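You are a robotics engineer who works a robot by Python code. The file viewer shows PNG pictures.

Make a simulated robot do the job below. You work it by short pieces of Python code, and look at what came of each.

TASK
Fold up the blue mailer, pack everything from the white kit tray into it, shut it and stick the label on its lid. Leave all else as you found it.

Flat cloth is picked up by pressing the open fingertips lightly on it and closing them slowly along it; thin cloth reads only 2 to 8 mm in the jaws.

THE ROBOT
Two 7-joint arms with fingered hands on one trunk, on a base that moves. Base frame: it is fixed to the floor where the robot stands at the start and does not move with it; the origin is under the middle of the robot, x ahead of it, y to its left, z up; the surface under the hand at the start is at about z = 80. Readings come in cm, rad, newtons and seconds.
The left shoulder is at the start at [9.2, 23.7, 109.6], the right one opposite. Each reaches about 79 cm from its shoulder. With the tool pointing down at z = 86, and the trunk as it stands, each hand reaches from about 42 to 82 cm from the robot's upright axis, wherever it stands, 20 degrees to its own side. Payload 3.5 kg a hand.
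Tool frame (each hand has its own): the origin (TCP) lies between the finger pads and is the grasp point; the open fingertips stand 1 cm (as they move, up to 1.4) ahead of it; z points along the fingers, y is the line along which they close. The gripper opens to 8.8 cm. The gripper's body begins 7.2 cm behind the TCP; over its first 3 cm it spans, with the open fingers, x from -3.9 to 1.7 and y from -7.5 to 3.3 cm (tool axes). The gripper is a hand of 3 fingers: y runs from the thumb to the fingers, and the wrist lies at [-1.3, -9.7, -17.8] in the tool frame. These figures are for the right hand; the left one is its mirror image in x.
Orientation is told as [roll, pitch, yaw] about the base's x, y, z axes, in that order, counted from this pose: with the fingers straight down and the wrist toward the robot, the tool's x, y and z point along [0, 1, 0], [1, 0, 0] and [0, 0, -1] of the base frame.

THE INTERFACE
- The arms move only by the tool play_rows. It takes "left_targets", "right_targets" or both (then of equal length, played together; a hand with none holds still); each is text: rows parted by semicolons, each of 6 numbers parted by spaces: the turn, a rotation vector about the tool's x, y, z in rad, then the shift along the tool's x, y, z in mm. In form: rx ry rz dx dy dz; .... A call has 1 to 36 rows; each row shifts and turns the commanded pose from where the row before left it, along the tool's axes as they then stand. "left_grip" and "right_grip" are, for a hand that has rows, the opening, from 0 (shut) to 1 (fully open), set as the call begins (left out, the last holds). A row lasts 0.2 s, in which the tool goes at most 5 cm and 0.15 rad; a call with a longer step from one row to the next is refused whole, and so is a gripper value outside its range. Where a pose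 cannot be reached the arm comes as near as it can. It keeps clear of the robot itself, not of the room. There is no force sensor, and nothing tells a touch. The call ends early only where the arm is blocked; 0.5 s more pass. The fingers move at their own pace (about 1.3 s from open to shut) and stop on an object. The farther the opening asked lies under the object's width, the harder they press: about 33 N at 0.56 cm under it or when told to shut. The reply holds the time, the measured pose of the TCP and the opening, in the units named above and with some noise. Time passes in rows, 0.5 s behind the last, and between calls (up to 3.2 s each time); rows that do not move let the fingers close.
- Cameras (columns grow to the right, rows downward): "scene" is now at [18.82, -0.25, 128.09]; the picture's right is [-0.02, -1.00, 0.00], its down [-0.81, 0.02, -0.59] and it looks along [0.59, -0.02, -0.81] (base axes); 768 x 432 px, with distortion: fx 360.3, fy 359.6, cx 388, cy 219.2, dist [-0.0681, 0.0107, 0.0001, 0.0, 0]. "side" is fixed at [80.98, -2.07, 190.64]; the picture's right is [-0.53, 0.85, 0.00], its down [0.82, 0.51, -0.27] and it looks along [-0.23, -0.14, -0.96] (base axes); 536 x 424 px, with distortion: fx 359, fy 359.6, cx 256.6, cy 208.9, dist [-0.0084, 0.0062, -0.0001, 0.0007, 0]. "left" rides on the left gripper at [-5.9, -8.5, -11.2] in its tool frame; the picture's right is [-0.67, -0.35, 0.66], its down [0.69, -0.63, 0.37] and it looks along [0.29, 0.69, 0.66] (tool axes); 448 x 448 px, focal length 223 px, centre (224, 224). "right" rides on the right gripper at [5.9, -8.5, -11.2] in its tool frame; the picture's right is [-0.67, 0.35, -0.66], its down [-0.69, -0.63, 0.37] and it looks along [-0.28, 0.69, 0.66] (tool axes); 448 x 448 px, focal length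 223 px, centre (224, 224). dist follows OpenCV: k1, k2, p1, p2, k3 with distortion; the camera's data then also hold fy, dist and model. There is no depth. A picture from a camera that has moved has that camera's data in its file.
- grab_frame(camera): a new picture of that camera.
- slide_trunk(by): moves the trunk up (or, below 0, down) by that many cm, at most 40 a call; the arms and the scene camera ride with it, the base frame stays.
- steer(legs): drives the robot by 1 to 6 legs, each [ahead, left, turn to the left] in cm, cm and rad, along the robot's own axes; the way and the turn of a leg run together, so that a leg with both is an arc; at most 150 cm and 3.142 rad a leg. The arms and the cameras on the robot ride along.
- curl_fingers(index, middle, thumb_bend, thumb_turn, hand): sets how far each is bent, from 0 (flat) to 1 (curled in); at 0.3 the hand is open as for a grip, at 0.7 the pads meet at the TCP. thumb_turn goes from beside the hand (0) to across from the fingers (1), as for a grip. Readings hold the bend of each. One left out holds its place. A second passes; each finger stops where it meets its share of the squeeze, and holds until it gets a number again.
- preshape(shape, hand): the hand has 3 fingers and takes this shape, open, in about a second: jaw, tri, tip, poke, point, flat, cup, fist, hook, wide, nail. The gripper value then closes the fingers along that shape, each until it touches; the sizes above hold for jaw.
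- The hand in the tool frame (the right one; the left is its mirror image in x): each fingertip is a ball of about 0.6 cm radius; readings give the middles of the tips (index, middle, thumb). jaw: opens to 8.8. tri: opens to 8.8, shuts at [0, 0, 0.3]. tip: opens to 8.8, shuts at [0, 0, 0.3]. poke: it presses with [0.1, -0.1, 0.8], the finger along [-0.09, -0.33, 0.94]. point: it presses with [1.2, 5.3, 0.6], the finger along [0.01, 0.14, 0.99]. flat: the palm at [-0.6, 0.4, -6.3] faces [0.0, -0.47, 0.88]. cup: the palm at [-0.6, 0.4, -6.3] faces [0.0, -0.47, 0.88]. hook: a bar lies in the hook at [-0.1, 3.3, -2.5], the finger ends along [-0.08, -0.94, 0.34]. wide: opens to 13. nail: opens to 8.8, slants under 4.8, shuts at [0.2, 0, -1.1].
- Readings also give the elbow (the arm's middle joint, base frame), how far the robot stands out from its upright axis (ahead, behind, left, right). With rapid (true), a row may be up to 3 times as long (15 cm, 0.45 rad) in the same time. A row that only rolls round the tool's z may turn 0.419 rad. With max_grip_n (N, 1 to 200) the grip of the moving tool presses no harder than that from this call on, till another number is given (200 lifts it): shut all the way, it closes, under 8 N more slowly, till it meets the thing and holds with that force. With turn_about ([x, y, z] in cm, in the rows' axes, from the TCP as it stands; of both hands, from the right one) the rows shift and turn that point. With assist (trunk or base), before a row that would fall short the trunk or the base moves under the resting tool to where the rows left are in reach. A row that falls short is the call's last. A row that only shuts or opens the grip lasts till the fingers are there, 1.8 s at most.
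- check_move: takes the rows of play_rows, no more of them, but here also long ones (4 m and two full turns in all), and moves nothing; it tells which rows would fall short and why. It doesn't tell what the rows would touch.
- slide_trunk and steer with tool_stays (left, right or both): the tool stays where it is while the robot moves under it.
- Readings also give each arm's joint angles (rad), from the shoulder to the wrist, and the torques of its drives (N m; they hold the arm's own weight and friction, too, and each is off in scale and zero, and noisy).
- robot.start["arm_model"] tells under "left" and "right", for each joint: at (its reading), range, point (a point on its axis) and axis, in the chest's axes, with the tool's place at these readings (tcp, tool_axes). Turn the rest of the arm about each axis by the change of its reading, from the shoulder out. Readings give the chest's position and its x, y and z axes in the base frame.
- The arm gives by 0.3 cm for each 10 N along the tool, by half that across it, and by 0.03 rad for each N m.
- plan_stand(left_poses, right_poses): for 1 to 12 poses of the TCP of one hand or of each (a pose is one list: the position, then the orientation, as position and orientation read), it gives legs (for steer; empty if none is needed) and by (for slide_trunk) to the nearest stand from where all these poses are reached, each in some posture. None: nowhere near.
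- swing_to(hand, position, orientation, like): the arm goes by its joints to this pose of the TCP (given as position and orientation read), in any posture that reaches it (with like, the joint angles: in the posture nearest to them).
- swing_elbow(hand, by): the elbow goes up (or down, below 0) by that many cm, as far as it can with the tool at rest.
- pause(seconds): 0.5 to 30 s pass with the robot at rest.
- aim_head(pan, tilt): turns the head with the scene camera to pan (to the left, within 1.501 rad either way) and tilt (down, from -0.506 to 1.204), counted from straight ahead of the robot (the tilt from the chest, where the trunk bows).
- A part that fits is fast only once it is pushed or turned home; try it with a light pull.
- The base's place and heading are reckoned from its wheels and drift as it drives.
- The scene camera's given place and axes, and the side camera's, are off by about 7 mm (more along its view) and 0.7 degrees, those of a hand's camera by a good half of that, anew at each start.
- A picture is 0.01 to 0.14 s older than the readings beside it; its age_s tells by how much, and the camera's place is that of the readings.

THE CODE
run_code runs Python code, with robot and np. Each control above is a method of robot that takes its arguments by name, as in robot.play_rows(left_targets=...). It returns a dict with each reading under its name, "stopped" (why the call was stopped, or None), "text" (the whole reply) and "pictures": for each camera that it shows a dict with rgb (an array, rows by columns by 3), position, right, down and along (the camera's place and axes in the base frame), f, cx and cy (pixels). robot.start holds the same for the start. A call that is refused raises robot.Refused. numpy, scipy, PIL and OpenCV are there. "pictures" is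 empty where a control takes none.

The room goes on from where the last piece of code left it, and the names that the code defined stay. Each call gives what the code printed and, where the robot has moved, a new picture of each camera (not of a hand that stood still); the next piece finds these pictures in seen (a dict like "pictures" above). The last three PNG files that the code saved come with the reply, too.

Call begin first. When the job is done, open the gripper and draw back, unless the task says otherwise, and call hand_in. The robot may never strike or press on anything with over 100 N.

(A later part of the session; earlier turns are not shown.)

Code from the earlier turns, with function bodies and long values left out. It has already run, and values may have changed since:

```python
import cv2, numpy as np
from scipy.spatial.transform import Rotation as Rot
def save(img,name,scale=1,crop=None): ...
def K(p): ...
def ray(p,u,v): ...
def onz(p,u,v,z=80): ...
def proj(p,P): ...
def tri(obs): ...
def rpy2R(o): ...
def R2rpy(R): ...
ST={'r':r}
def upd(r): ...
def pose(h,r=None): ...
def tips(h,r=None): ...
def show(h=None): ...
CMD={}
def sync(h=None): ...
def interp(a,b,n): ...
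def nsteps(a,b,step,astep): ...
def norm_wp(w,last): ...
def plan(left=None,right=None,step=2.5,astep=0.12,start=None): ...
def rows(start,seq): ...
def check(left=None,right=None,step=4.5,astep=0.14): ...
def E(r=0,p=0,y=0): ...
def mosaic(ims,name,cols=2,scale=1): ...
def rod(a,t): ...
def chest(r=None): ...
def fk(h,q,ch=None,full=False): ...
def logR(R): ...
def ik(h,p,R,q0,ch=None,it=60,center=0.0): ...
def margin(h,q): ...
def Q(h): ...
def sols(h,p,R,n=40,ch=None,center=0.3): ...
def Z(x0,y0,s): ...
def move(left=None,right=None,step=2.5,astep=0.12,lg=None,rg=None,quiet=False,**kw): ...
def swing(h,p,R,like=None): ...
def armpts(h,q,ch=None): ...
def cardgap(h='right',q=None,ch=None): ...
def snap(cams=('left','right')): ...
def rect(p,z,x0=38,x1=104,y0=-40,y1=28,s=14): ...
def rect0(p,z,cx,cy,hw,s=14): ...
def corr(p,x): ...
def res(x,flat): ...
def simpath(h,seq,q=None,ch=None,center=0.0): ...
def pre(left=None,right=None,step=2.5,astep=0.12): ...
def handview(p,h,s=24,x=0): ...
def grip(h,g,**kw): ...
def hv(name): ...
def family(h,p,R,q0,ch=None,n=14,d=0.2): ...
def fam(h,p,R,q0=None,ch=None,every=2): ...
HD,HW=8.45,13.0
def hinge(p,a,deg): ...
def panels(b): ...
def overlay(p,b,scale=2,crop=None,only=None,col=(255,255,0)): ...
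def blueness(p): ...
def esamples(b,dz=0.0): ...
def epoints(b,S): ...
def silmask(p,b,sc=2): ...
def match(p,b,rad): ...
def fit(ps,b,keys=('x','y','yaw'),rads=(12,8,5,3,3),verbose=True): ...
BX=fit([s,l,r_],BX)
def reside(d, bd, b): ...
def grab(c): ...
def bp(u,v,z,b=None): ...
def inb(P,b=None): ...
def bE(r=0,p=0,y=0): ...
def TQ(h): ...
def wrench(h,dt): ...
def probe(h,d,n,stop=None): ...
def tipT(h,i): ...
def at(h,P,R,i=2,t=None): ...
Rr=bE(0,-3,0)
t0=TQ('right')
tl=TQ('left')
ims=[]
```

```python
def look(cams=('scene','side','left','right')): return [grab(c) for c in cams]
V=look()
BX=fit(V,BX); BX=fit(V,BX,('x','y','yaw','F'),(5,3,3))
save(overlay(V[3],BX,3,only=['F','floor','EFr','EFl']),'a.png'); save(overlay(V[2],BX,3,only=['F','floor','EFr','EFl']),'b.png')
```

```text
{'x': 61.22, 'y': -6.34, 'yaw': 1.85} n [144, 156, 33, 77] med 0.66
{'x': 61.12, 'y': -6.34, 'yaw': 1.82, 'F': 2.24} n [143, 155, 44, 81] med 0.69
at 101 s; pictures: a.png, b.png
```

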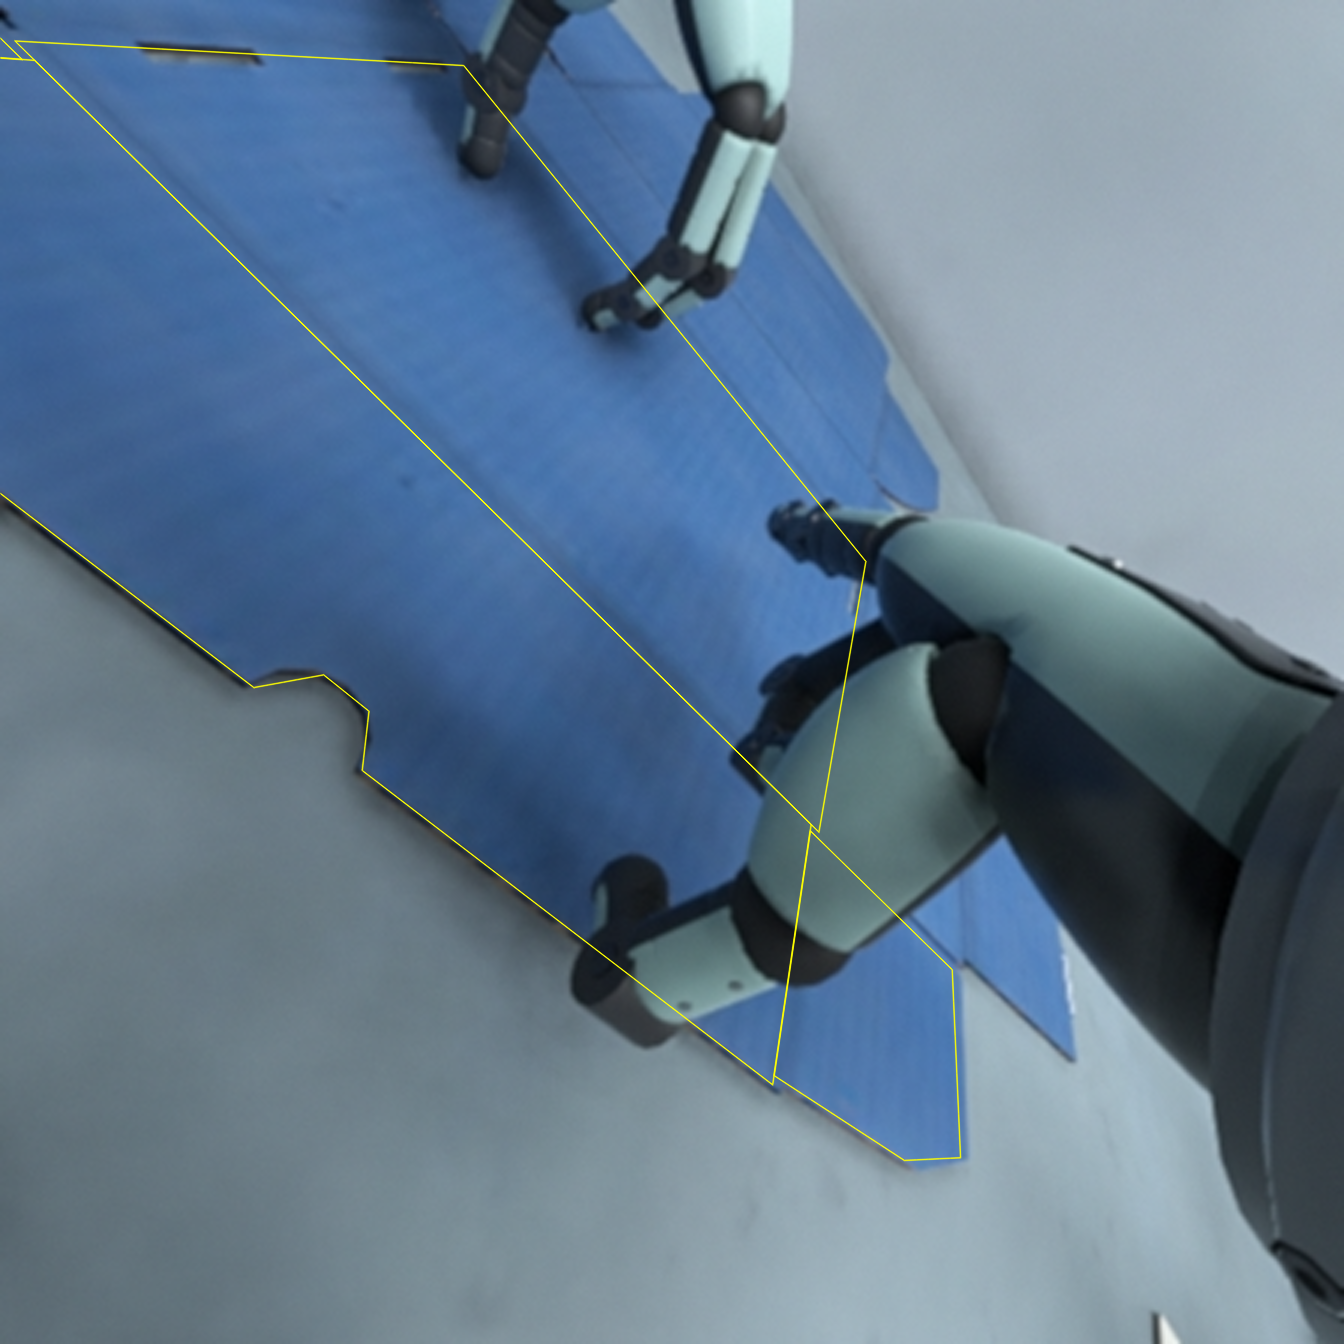

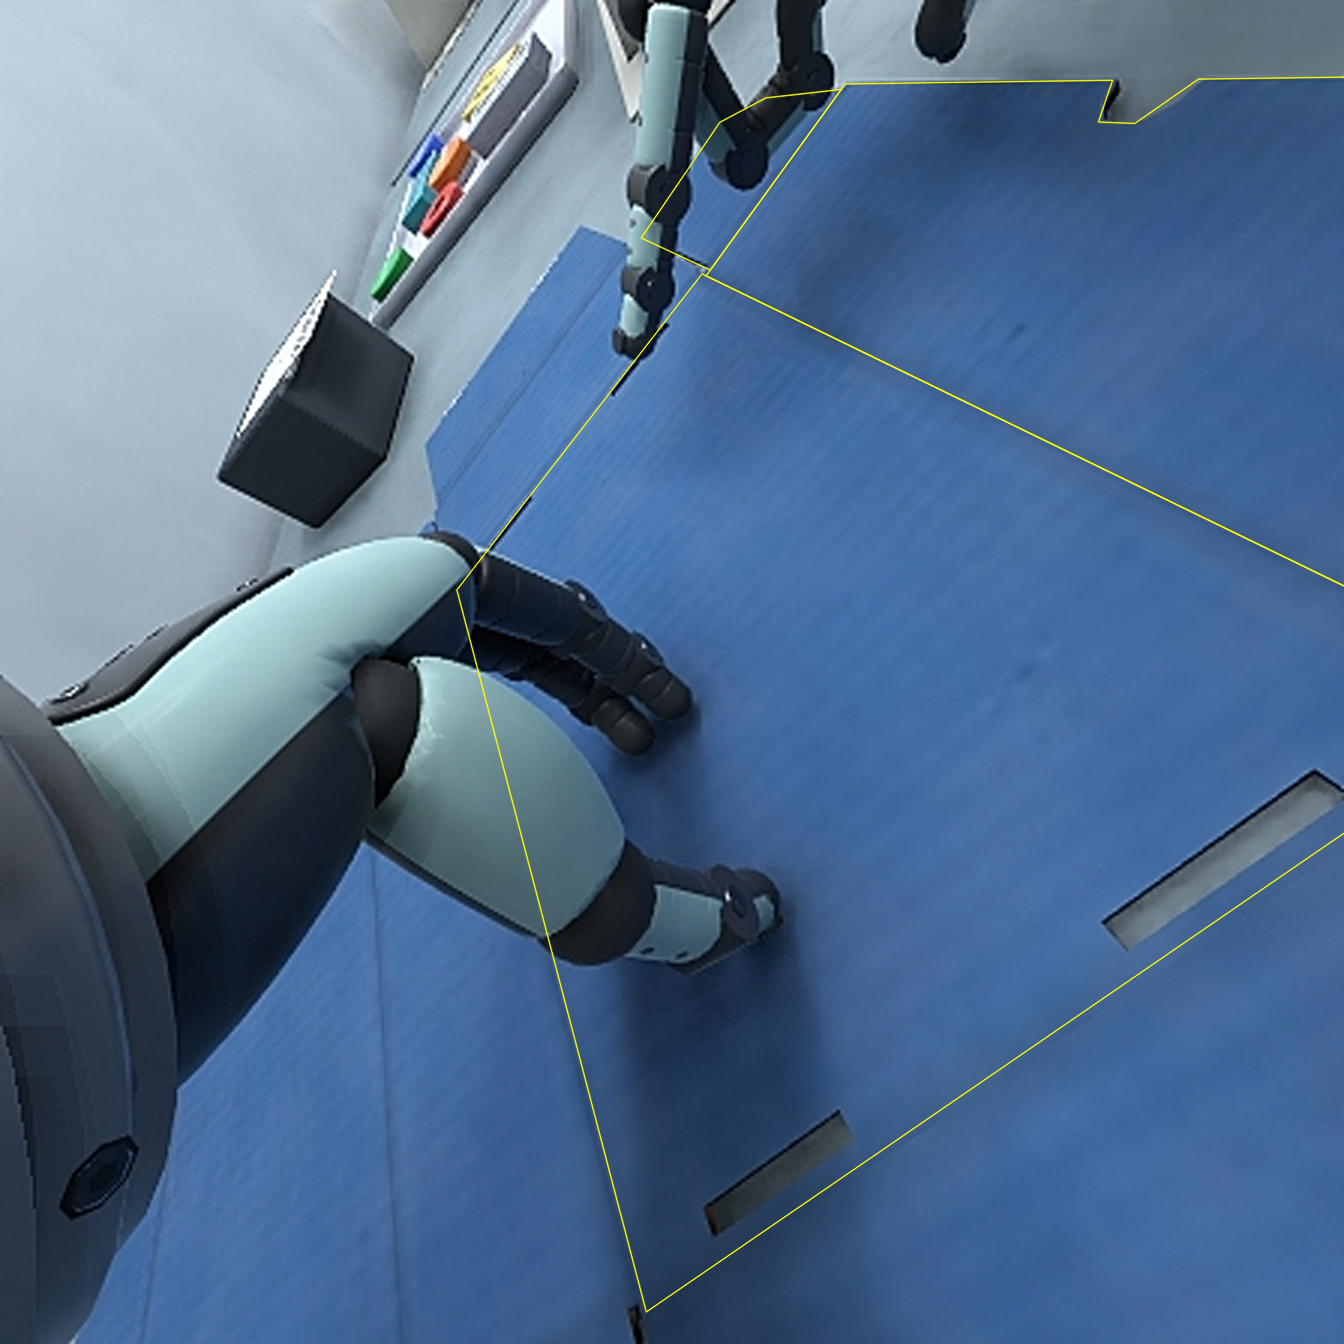

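```python
move(left=[CMD['left'][0]+[0,0,-0.2]])
Rr=bE(0,-12,0)
move(right=[at('right',bp(-17.6,-4,82),Rr),at('right',bp(-17.6,-4,81.2),Rr)])
t0=TQ('right');tl=TQ('left')
move(right=[at('right',bp(-17.6,-4,80.7),Rr)])
ims=[]
for i in range(9):
    move(right=[CMD['right'][0]+[0.2,0,0]],quiet=True)
    F=wrench('right',TQ('right')-t0)
    print(inb(tips('right')[2]),tipT('right',2),'err',pose('right')[0]-CMD['right'][0],'F',F.round(1),'FL',wrench('left',TQ('left')-tl).round(1))
    ims.append(overlay(grab('right'),None,4,(130,240,260,370)))
    if F[0]<-11: break
mosaic(ims,'a.png',3)
save(grab('left'),'b.png',6,(220,0,420,100))
```

```text
left at [62.66 -0.53 81.21] err [-0.02 -0.18  0.34] rot err [ 0.1 -0.2  0.1] w 4.44 elb [58.94, 37.23, 105.36] mg 0.81
right at [ 46.99 -10.95  80.59] err [-0.02 -0.15 -0.16] rot err [ 0.  -0.1 -0.2] w 9.9 elb [5.66, -9.45, 91.82] mg 0.30
right at [ 46.97 -10.88  80.19] err [-0.04 -0.08 -0.06] rot err [-0.   0.  -0.3] w 9.89 elb [5.56, -9.85, 92.16] mg 0.31
[-17.09  -4.03  80.63] [ 0.05 -2.95 -1.12] err [ 0.08 -0.06 -0.1 ] F [-3.8  0.1  4.5] FL [ 1.2 -1.5 -0.7]
[-16.85  -4.2   80.77] [ 0.05 -2.95 -1.12] err [ 0.12 -0.22  0.04] F [-2.9  0.6  4.2] FL [-0.  -0.1  0.7]
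[-16.86  -4.23  80.78] [-0.01 -3.17 -1.18] err [ 0.14 -0.19  0.03] F [-3.1  0.2  3.2] FL [-0.3  1.3  0.1]
[-16.82  -4.15  80.68] [-0.01 -3.17 -1.18] err [-0.02 -0.11 -0.07] F [-7.3 -0.2  4.8] FL [0.3 2.2 1.2]
[-16.88  -4.2   80.65] [ 0.03 -3.21 -1.11] err [-0.26 -0.2  -0.02] F [-9.7  0.7  5.8] FL [0.2 2.7 0. ]
[-16.5   -4.28  80.68] [ 0.03 -3.21 -1.11] err [-0.08 -0.27  0.  ] F [-9.4 -0.3  4.9] FL [ 1.7 -0.6 -1.8]
[-16.43  -4.28  80.6 ] [-0.06 -3.17 -0.99] err [-0.27 -0.18  0.02] F [-10.8  -2.1   4.8] FL [ 2.  -0.7 -2.2]
[-16.46  -4.21  80.69] [ 0.05 -3.3  -1.07] err [-0.36 -0.21  0.06] F [-11.9  -0.5   5.7] FL [ 2.7 -1.4 -2.3]
at 108 s; pictures: scene, right, side, a.png, b.png
```

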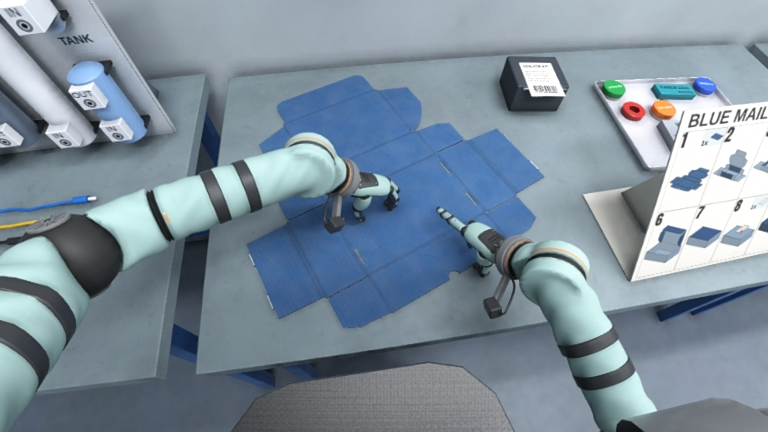

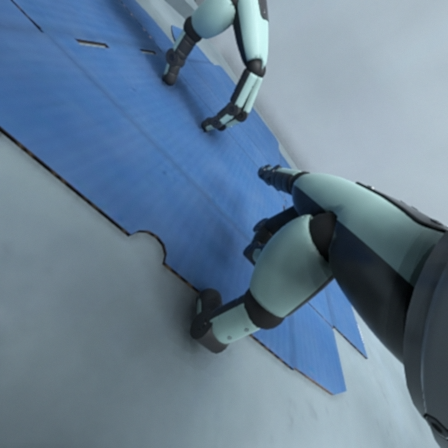

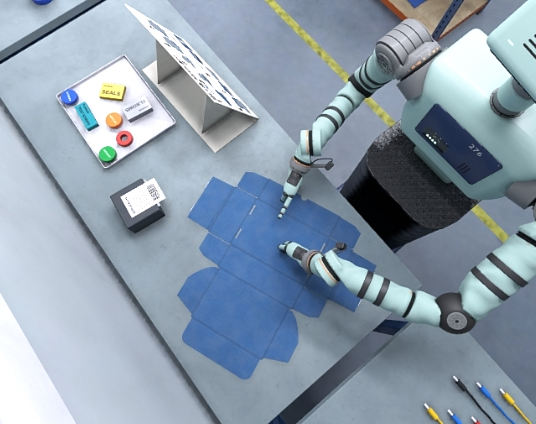

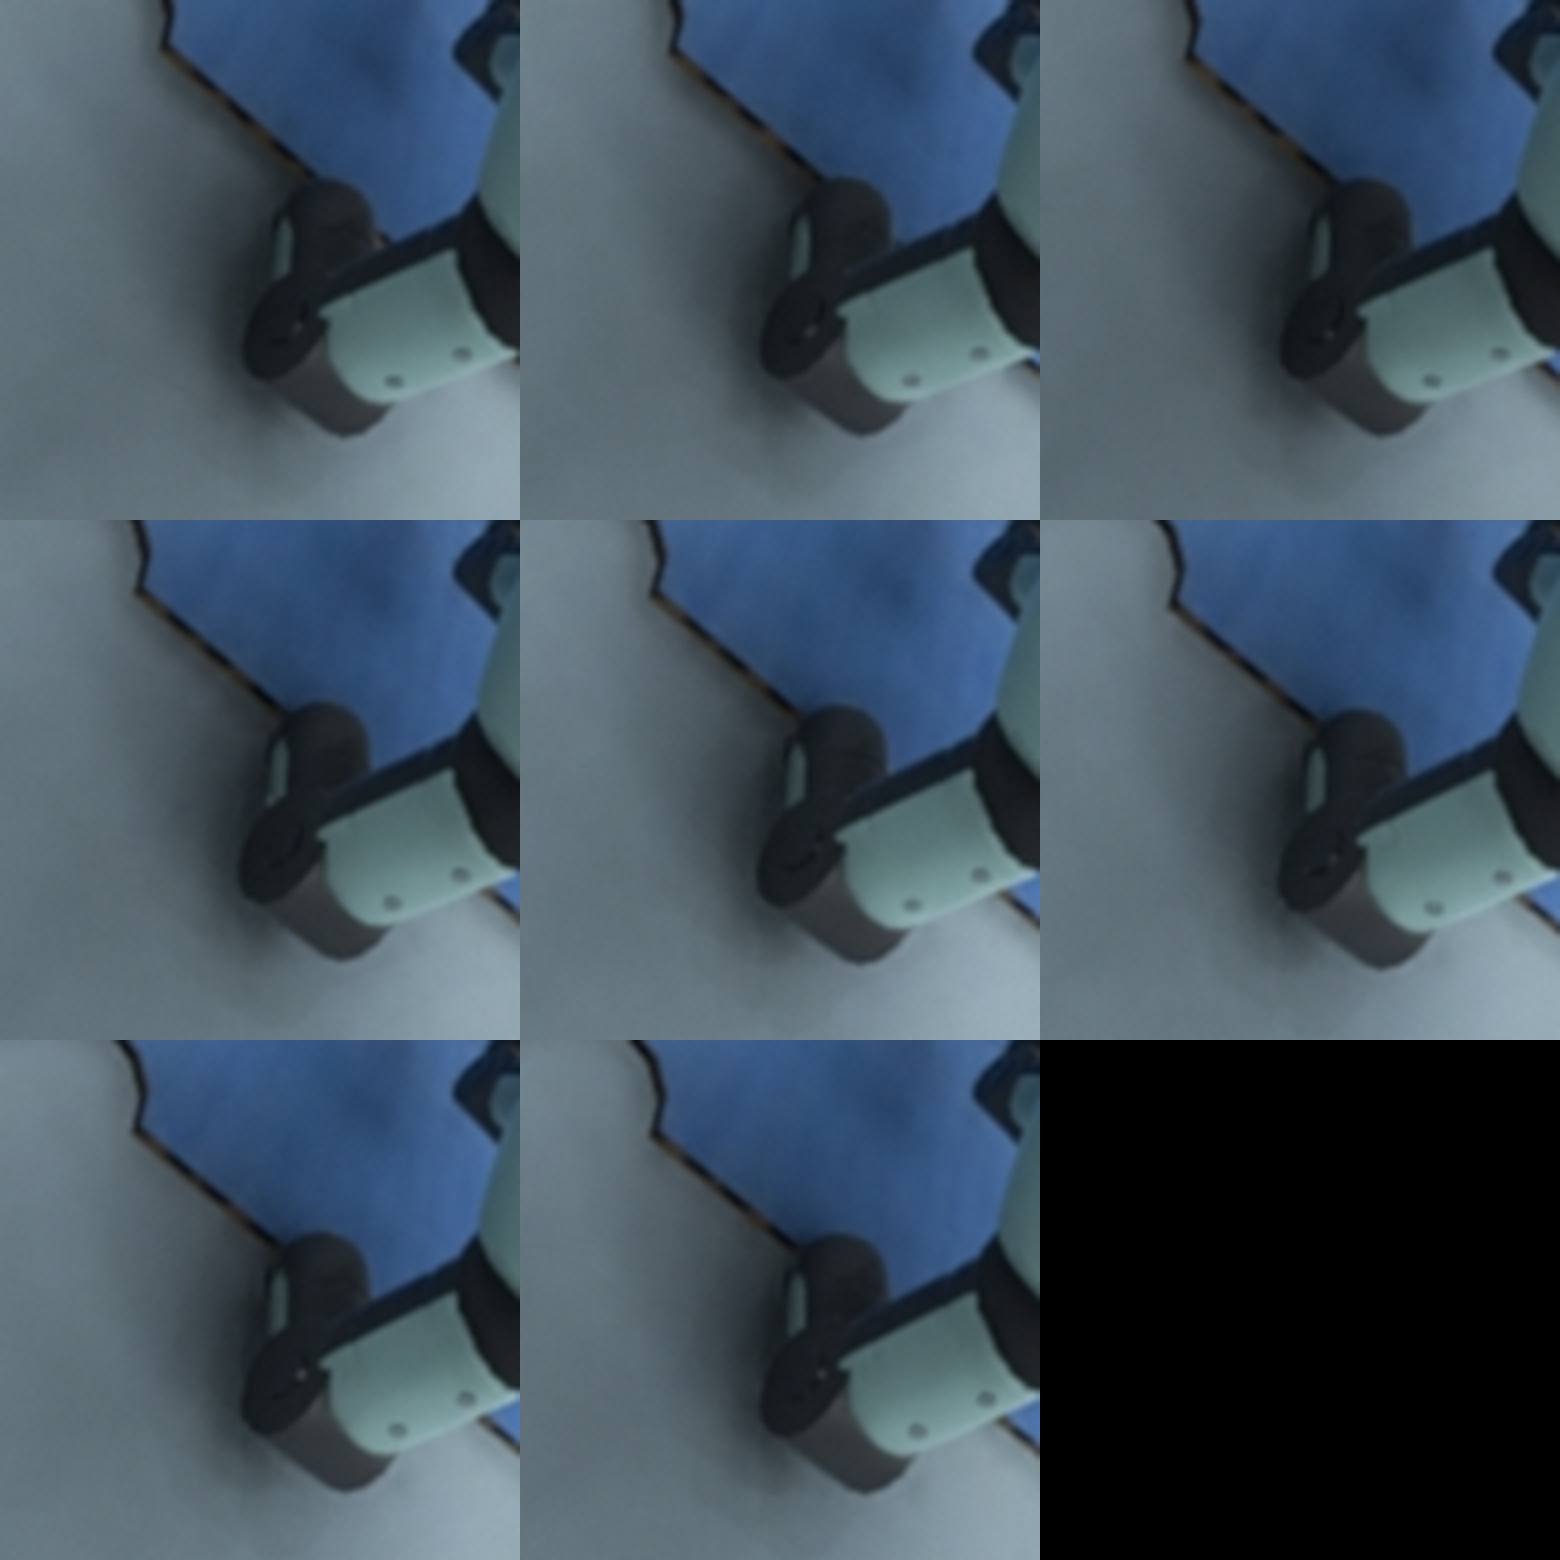

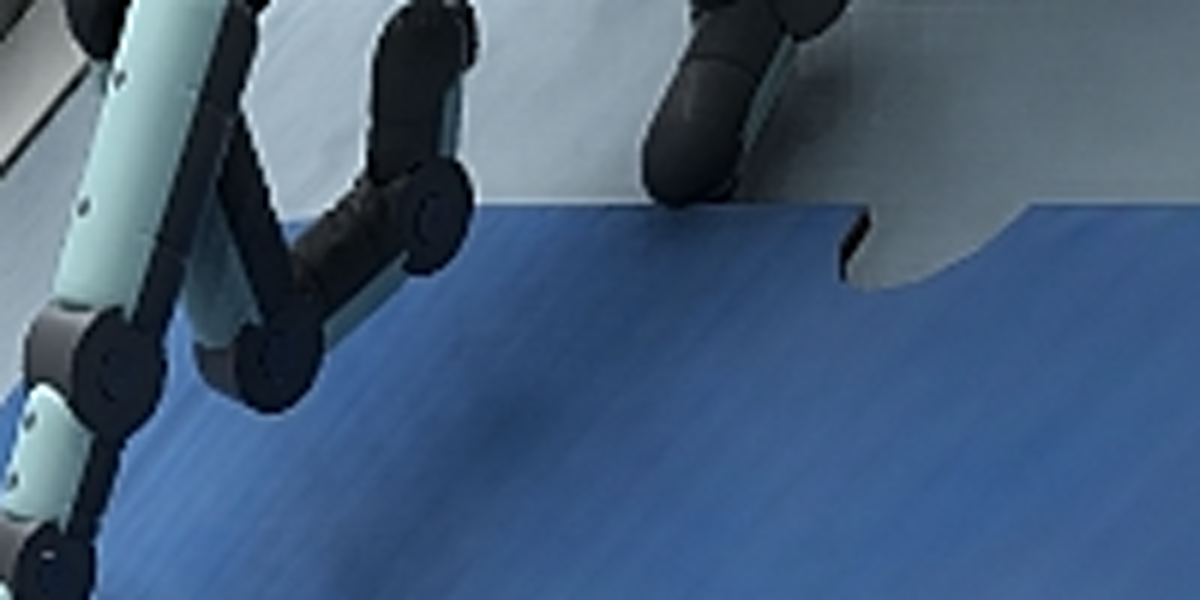

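```python
V=look(); BX=fit(V,BX,('x','y','yaw','F'),(5,3,3))
tt=np.array([0.05,-2.95,-1.12]); c0=inb(CMD['right'][0]+CMD['right'][1]@tt); print(c0)
r0=np.hypot(-HD-c0[0],c0[2]-80.15); a0=np.degrees(np.arctan2(c0[2]-80.15,-HD-c0[0])); print(r0,a0)
def arcF(a,r,v): a=np.radians(a); return bp(-HD-r*np.cos(a),v,80.15+r*np.sin(a))
W=[at('right',arcF(a0+d,r0-0.2*min(d/4,1)-0.01*d,c0[1]),bE(0,-12-d*0.5,0),t=tt) for d in (4,8,12,16,20)]
move(right=W,step=0.6)
print(inb(tips('right')[2]),'F',wrench('right',TQ('right')-t0).round(1),'FL',wrench('left',TQ('left')-tl).round(1))
```

```text
{'x': 61.57, 'y': -6.25, 'yaw': 2.84, 'F': -0.32} n [147, 156, 35, 92] med 0.65
[-16.28  -3.79  80.73]
7.855017442198311 4.2369248962654025
right at [ 49.81 -10.89  83.26] err [ 0.13 -0.2  -0.02] rot err [-0.1  0.2  0.2] w 9.99 elb [5.98, -10.67, 92.04] mg 0.31
[-15.19  -4.12  83.13] F [-0.8  0.4  0. ] FL [ 1.2 -1.4 -0.6]
at 110 s; pictures: scene, right, side
```

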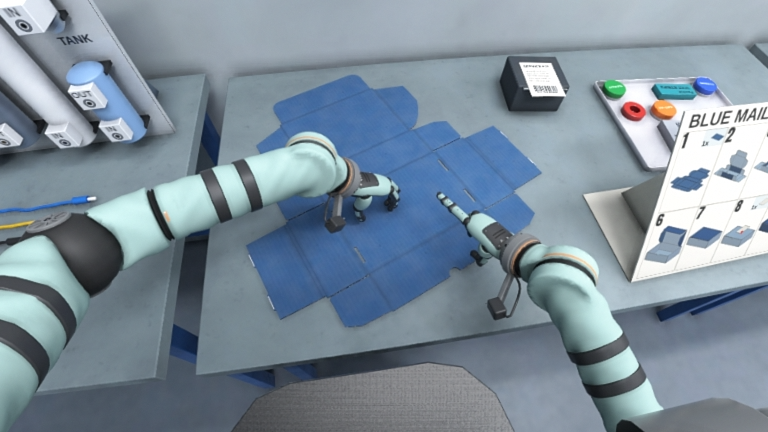

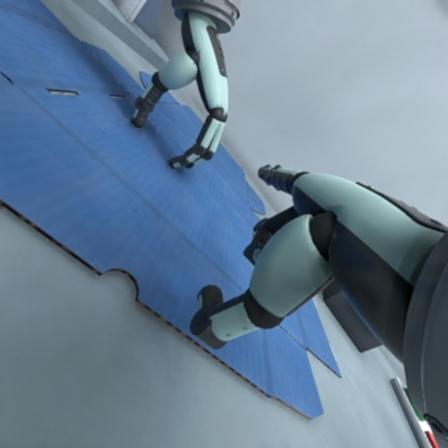

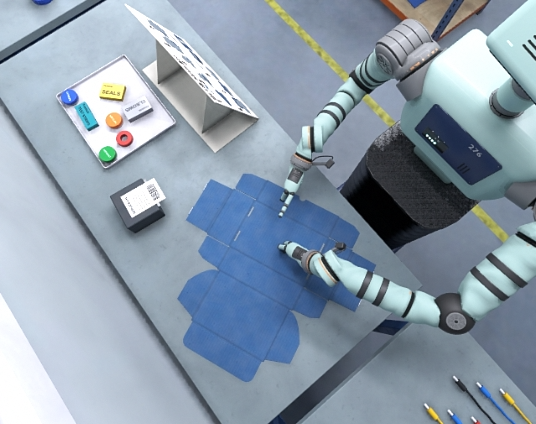

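```python
V=look(); BX=fit(V,BX); BX=fit(V,dict(BX,F=3),('x','y','yaw','F'),(5,3,3))
save(overlay(V[3],BX,3,only=['F','floor','EFr','EFl']),'a.png'); save(overlay(V[0],BX,5,(300,190,560,340),only=['F','floor','EFr','EFl']),'b.png')
```

```text
{'x': 62.26, 'y': -6.25, 'yaw': 4.04, 'F': -0.32} n [146, 158, 31, 112] med 0.73
{'x': 61.95, 'y': -6.28, 'yaw': 4.07, 'F': 2.95} n [147, 156, 49, 110] med 0.74
at 110 s; pictures: a.png, b.png
```

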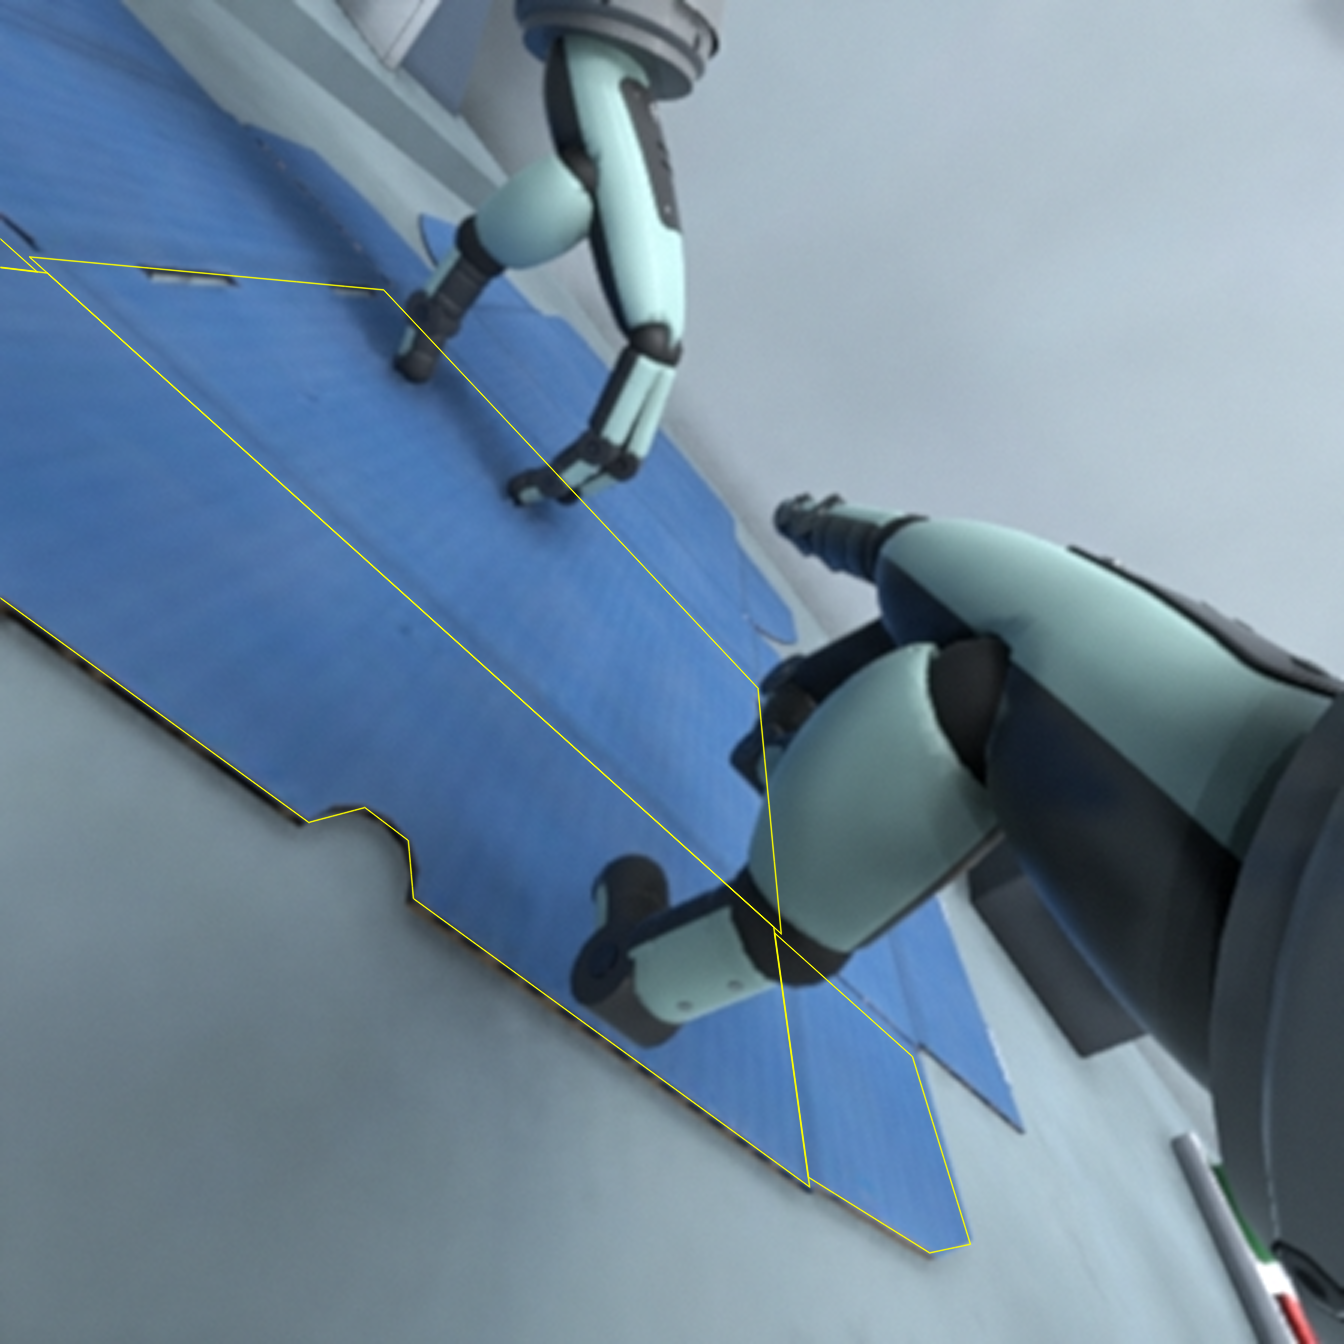

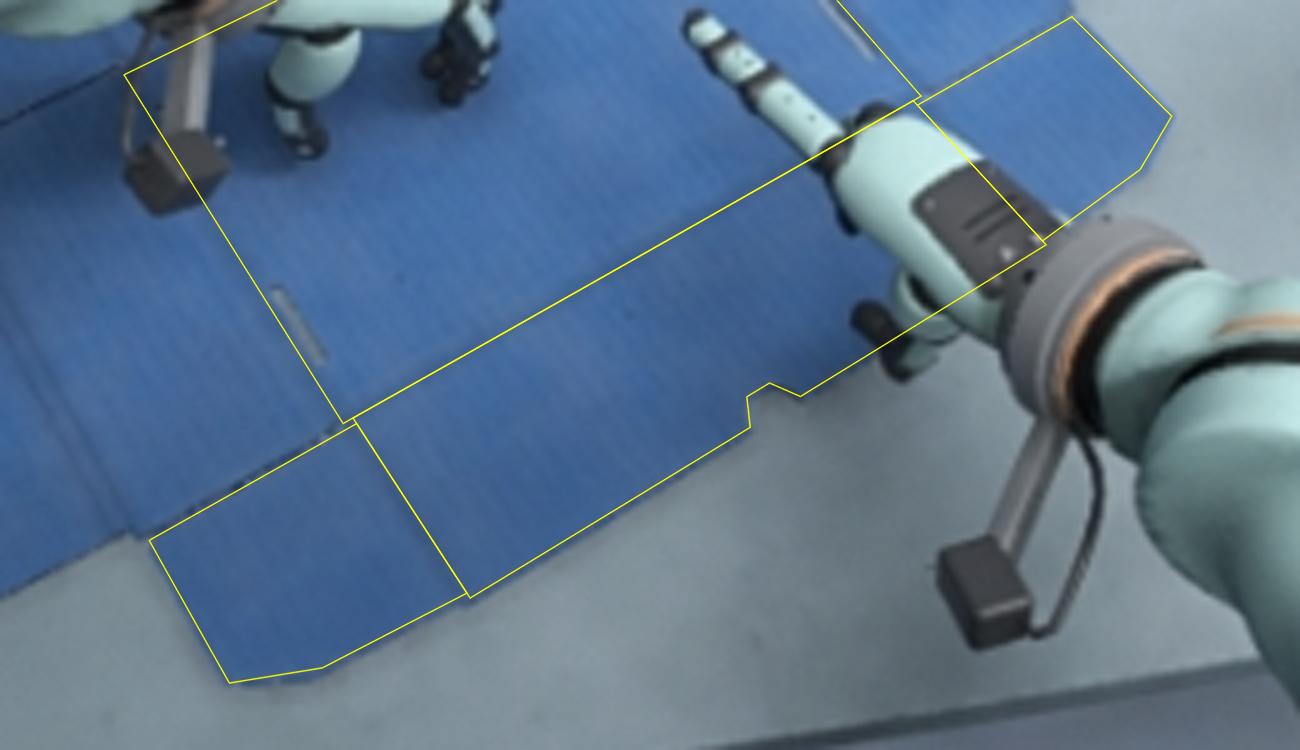

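```python
move(right=[(CMD['right'][0]+[0,-8,14],bE(0,0,0))],left=[CMD['left'][0]+[0,0,5]],step=3)
grip('left',1.0,max_grip_n=200)
s=grab('scene')
T0_=onz(s,196.5,372,80.05); T1_=onz(s,700,311,80.05); T2_=onz(s,231,76,80.05); print(T0_,T1_,T2_)
save(overlay(s,None,4,(150,280,760,400)),'a.png')
upd(robot.steer(legs=[[-5,0,0]])); sync(); show()
```

```text
left at [62.72 -0.3  85.6 ] err [ 0.04  0.05 -0.27] rot err [ 0.2 -0.1 -0.1] w 4.46 elb [60.11, 37.85, 107.79] mg 0.87
right at [ 49.74 -18.91  97.1 ] err [ 0.06 -0.22 -0.18] rot err [-0.1  0.3 -0.3] w 9.99 elb [16.51, -26.26, 99.59] mg 0.22
[50.26 36.78 80.05] [ 19.48 -42.2   80.05] [116.13  13.48  80.05]
left pos [57.84  1.41 85.75] rpy [  0.1   0.2 -89.4] w 8.67 jaw [0.31, 0.3, 0.3, 0.97] 
   q [1.119, 0.466, -1.21, 1.494, 1.401, -0.976, 0.227] elb [55.33, 39.36, 107.47] 
   tips [[57.37, -3.4, 85.46], [58.82, -3.5, 85.4], [57.81, 6.47, 85.7]]
right pos [ 45.11 -17.18  97.1 ] rpy [-0.1  0.1  4. ] w 9.99 fingers [0.0, 0.93, 0.38, 1.0] 
   q [0.246, 0.785, 0.037, 2.292, 1.503, -1.92, 0.833] elb [11.86, -24.58, 99.33] 
   tips [[53.18, -15.58, 99.42], [44.87, -17.88, 101.02], [42.09, -17.45, 98.17]]
t 114.6 base [15.27, 21.88, -0.332] chest [15.22, 21.88, 120.06]
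at 115 s; pictures: scene, right, left, side
```

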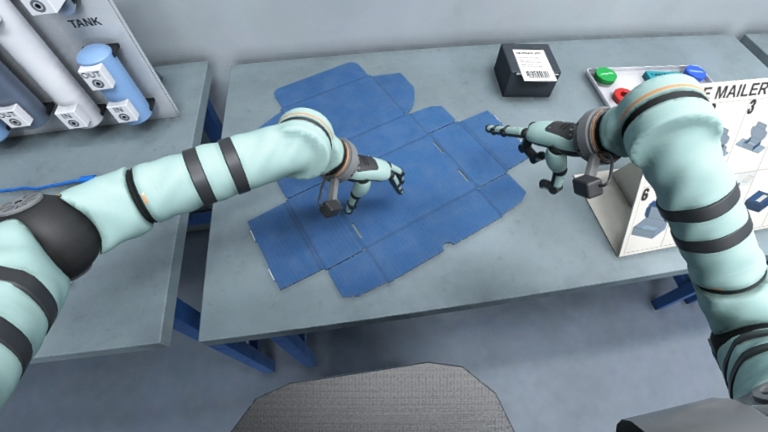

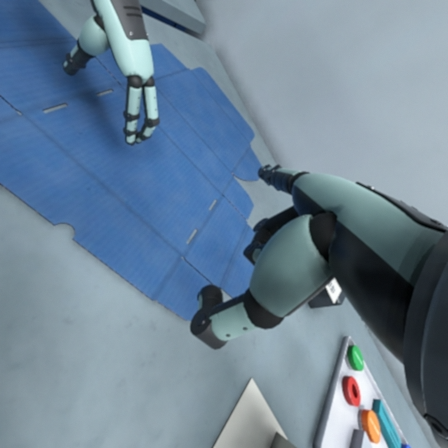

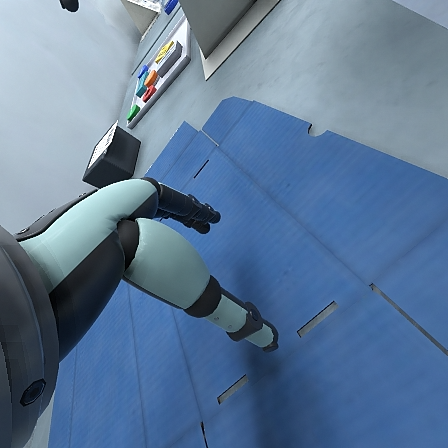

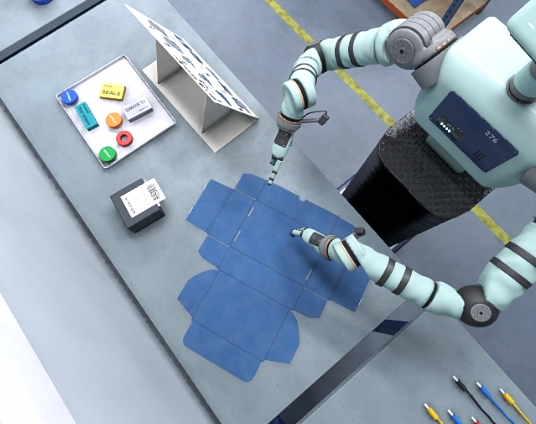

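```python
V=look(); b1=fit([V[0],V[2],V[3]],BX); reside(V[1],fit([V[1]],BX),b1); BX=b1
TAB=dict(x=50.26,y=36.78,yaw=-19.3)
def tp(s,t,z=80.): return bp(t,-s,z,TAB)
def touch(h,fmax=6,d=0.12,n=14,dirv=(0,0,-1),verbose=False):
    dirv=np.array(dirv,float); t0=TQ(h)
    for i in range(n):
        move(**{h:[CMD[h][0]+d*dirv]},quiet=True); F=wrench(h,TQ(h)-t0)
        if verbose: print(CMD[h][0],tips(h)[:,2],F.round(1))
        if -F@dirv>fmax: break
    print(h,'touch: cmd',CMD[h][0],'tipz',tips(h)[:,2],'F',F.round(1),'steps',i+1); return F
move(left=[(bp(0,2,85),bE(0,0,-90)),(bp(0,2,82),bE(0,1.3,-90))])
touch('left',8,verbose=True)
```

```text
{'x': 61.92, 'y': -6.13, 'yaw': 4.06, 'F': 2.95} n [148, 53, 88] med 0.64
{'x': 62.17, 'y': -6.23, 'yaw': 3.99, 'F': 2.95} n [154] med 0.44
left at [61.98 -4.29 81.93] err [ 0.2  -0.16 -0.07] rot err [-0.3 -0.  -0. ] w 8.67 elb [52.97, 31.73, 106.62] mg 0.61
[61.78 -4.13 81.88] [81.54 81.48 81.91] [ 0.3 -1.2 -1.2]
[61.78 -4.13 81.76] [81.35 81.29 81.72] [-0.6  0.6 -0. ]
[61.78 -4.13 81.64] [81.18 81.12 81.55] [-0.9  2.5  1.5]
[61.78 -4.13 81.52] [81.14 81.08 81.51] [-1.6  2.8  1.6]
[61.78 -4.13 81.4 ] [81.02 81.05 81.38] [-0.7  1.5  2.9]
[61.78 -4.13 81.28] [81.01 81.04 81.35] [-1.1  2.3  5.6]
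[61.78 -4.13 81.16] [81.06 81.09 81.37] [-0.3  1.6  5.9]
[61.78 -4.13 81.04] [81.05 81.07 81.36] [-1.   2.2  7.4]
[61.78 -4.13 80.92] [81.03 81.05 81.3 ] [-1.1  3.6 11.9]
left touch: cmd [61.78 -4.13 80.92] tipz [81.03 81.05 81.3 ] F [-1.1  3.6 11.9] steps 9
at 121 s; pictures: scene, left, side
```

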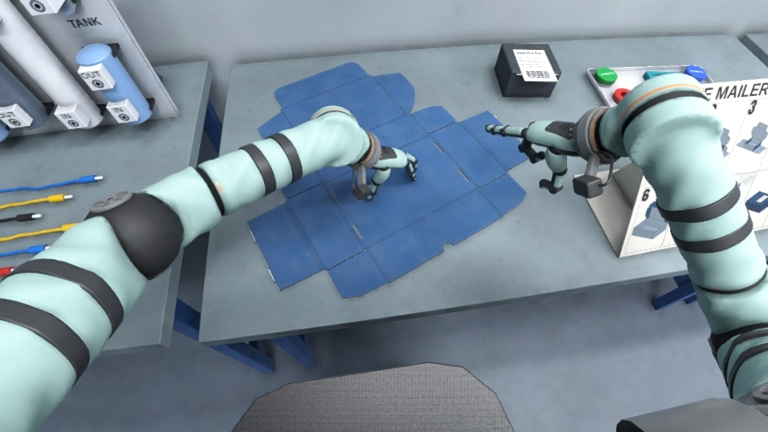

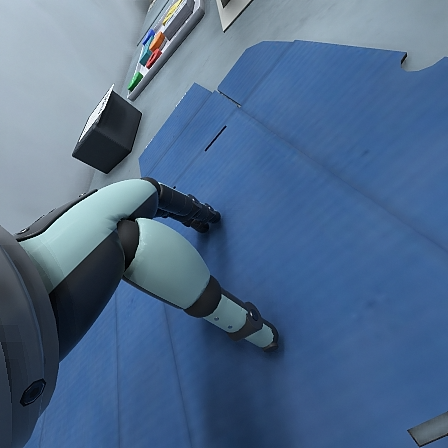

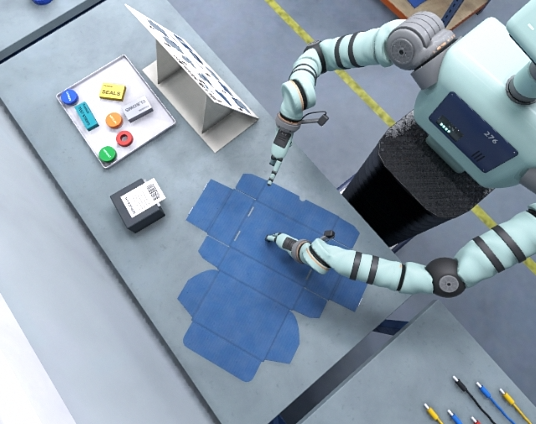

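```python
def carry(h,b0,b1):
    Rz=Rot.from_euler('z',b1['yaw']-b0['yaw'],degrees=True).as_matrix(); p,R=CMD[h]
    return (Rz@(p-[b0['x'],b0['y'],0])+[b1['x'],b1['y'],0],Rz@R)
g=tp(27.5,13.3); GOAL=dict(BX,x=g[0],y=g[1],yaw=-19.3); print(GOAL)
mid=dict(BX,x=(BX['x']+g[0])/2,y=(BX['y']+g[1])/2,yaw=(BX['yaw']-19.3)/2)
move(left=[carry('left',BX,mid)],step=1,astep=0.03)
V=look(); print(mid); BX=fit(V,mid,rads=(20,12,8,5,3))
```

```text
{'x': np.float64(53.72340685644332), 'y': np.float64(6.429632408375323), 'yaw': -19.3, 'F': 2.9477097097901797}
left at [58.37  2.02 81.29] err [ 0.28 -0.11  0.37] rot err [-1.1  0.1  0.2] w 8.6 elb [54.35, 38.92, 105.24] mg 0.81
{'x': np.float64(57.82229904403267), 'y': np.float64(0.15110993067841605), 'yaw': -7.620122620363777, 'F': 2.9477097097901797}
{'x': 61.65, 'y': -5.72, 'yaw': 3.55, 'F': 2.95} n [107, 137, 34, 98] med 0.68
at 123 s; pictures: scene, left, side
```

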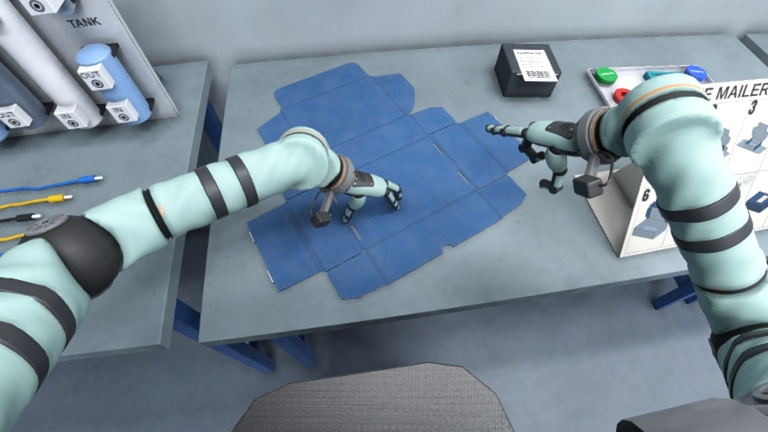

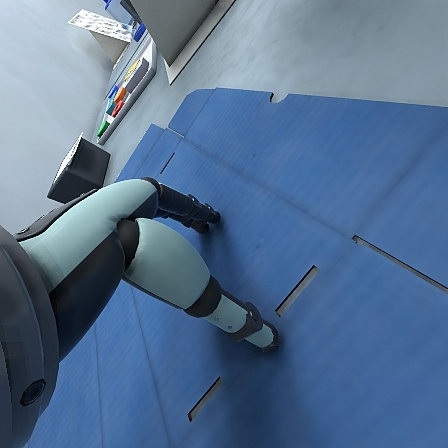

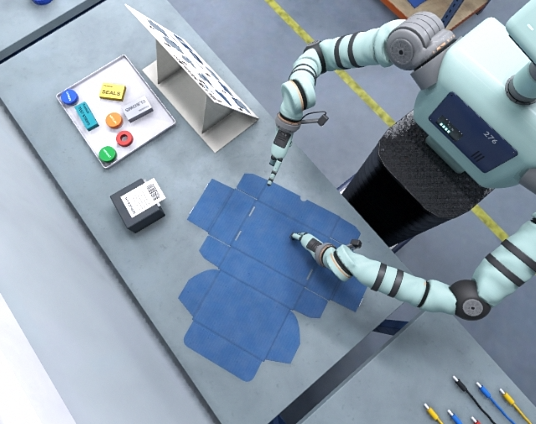

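```python
move(left=[CMD['left'][0]+[0,0,5]])
upd(robot.curl_fingers(index=0.05,middle=0.05,thumb_bend=0.0,thumb_turn=0.9,hand='left')); upd(robot.pause(seconds=1))
print(ST['r']['left_fingertips'],ST['r']['left_bend'])
save(grab('right'),'a.png',3,(0,0,300,300))
```

```text
left at [58.3   2.13 85.73] err [ 0.21 -0.   -0.19] rot err [0.2 0.2 0. ] w 8.7 elb [55.41, 39.33, 107.48] mg 0.87
[[-0.97, 7.52, -1.42], [0.85, 8.4, -1.09], [-1.48, -6.44, -0.5]] [0.05, 0.05, 0.08, 0.85]
at 126 s; pictures: scene, left, side, a.png
```

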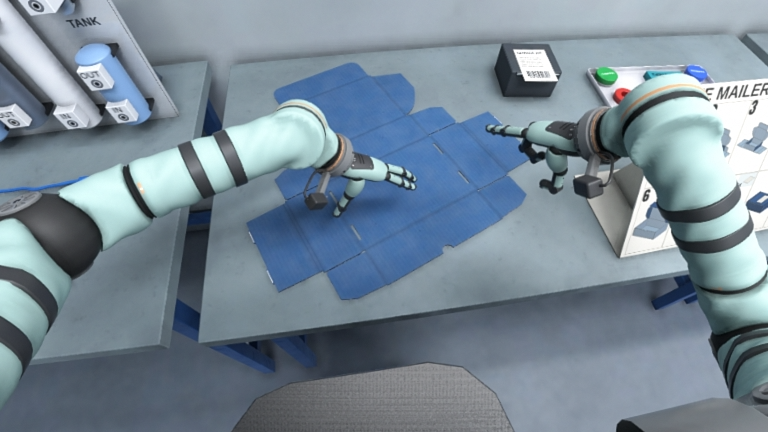

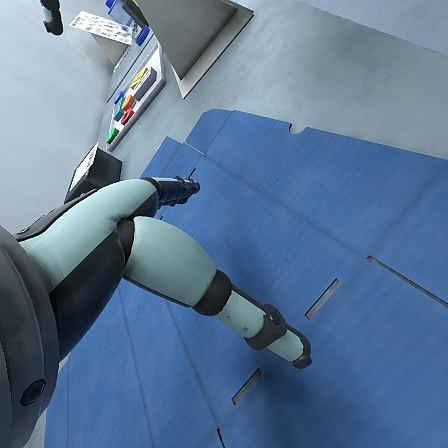

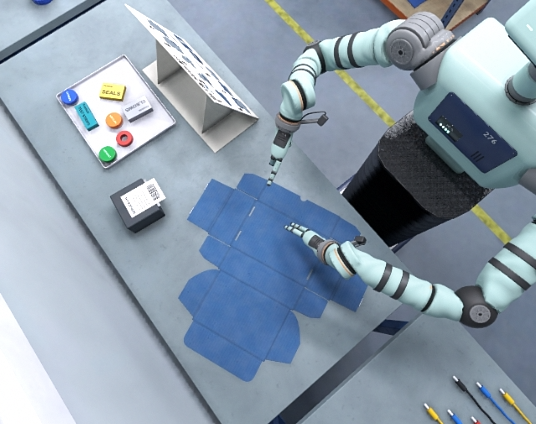

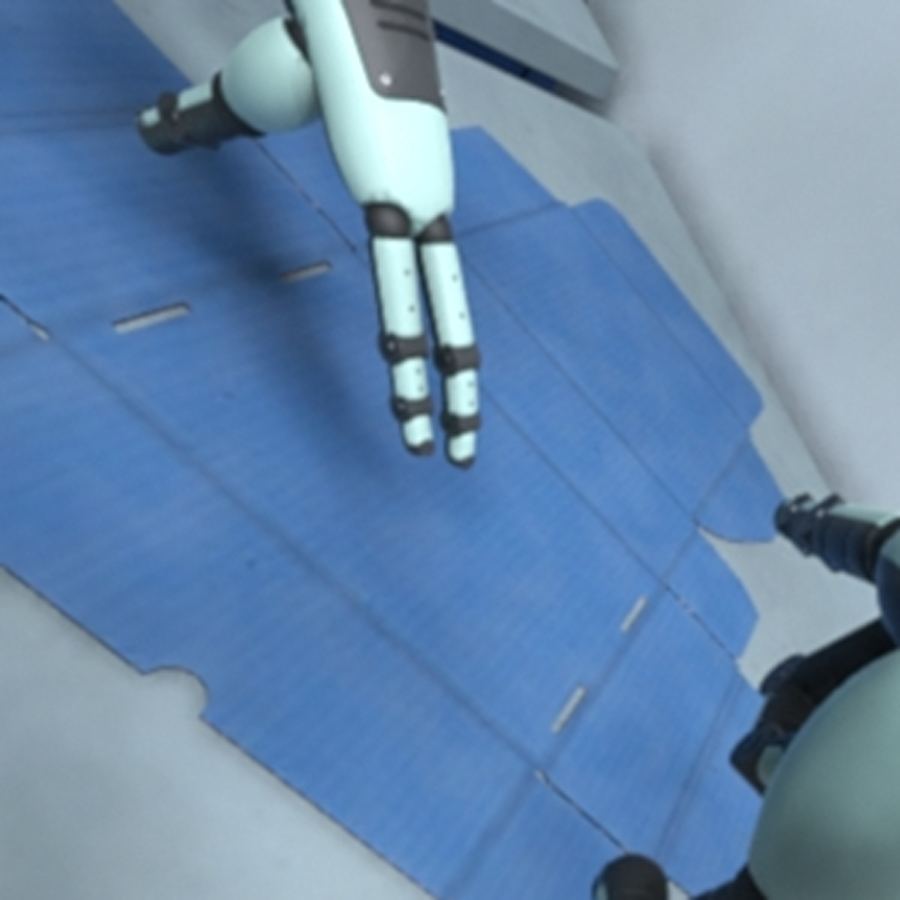

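```python
move(left=[(bp(1,3,84),bE(0,3,-90)),(bp(1,3,80.6),bE(0,3,-90))]); print(tips('left'))
touch('left',6,verbose=True)
mid=dict(BX,x=BX['x']*.7+.3*g[0],y=BX['y']*.7+.3*g[1],yaw=BX['yaw']*.7-19.3*.3)
move(left=[carry('left',BX,mid)],step=1,astep=0.03)
V=look(); print(mid); BX=fit(V,mid,rads=(20,12,8,5,3))
```

```text
left at [62.49 -2.76 80.44] err [ 0.02 -0.1  -0.16] rot err [-0.  -0.  -0.5] w 12.56 elb [52.96, 32.27, 105.94] mg 0.61
[[ 62.02 -10.47  81.47]
 [ 63.79 -11.15  81.09]
 [ 60.69   3.62  81.37]]
[62.47 -2.66 80.48] [81.32 80.94 81.22] [-1.6  3.1  2. ]
[62.47 -2.66 80.36] [81.23 80.85 81.13] [-1.4  3.   2.1]
[62.47 -2.66 80.24] [81.09 80.71 80.99] [ 0.8 -1.6 -0.5]
[62.47 -2.66 80.12] [81.07 80.69 80.93] [-0.1 -0.6  0.9]
[62.47 -2.66 80.  ] [81.03 80.66 81.  ] [ 0.3 -0.3  2. ]
[62.47 -2.66 79.88] [81.   80.67 80.95] [-0.6  1.5  5.3]
[62.47 -2.66 79.76] [81.08 80.6  80.86] [ 0.7 -1.3  6. ]
[62.47 -2.66 79.64] [80.8  80.84 80.77] [-2.8  2.8  7.7]
left touch: cmd [62.47 -2.66 79.64] tipz [80.8  80.84 80.77] F [-2.8  2.8  7.7] steps 8
left at [60.67  0.97 79.53] err [ 0.22  0.11 -0.11] rot err [ 0.3 -0.2 -0.1] w 12.98 elb [53.84, 35.8, 105.42] mg 0.73
{'x': np.float64(59.27464756608614), 'y': np.float64(-2.0729842171571264), 'yaw': -3.306067721473849, 'F': 2.9477097097901797}
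{'x': 61.5, 'y': -3.45, 'yaw': -0.12, 'F': 2.95} n [153, 157, 47, 99] med 0.62
at 134 s; pictures: scene, left, side
```

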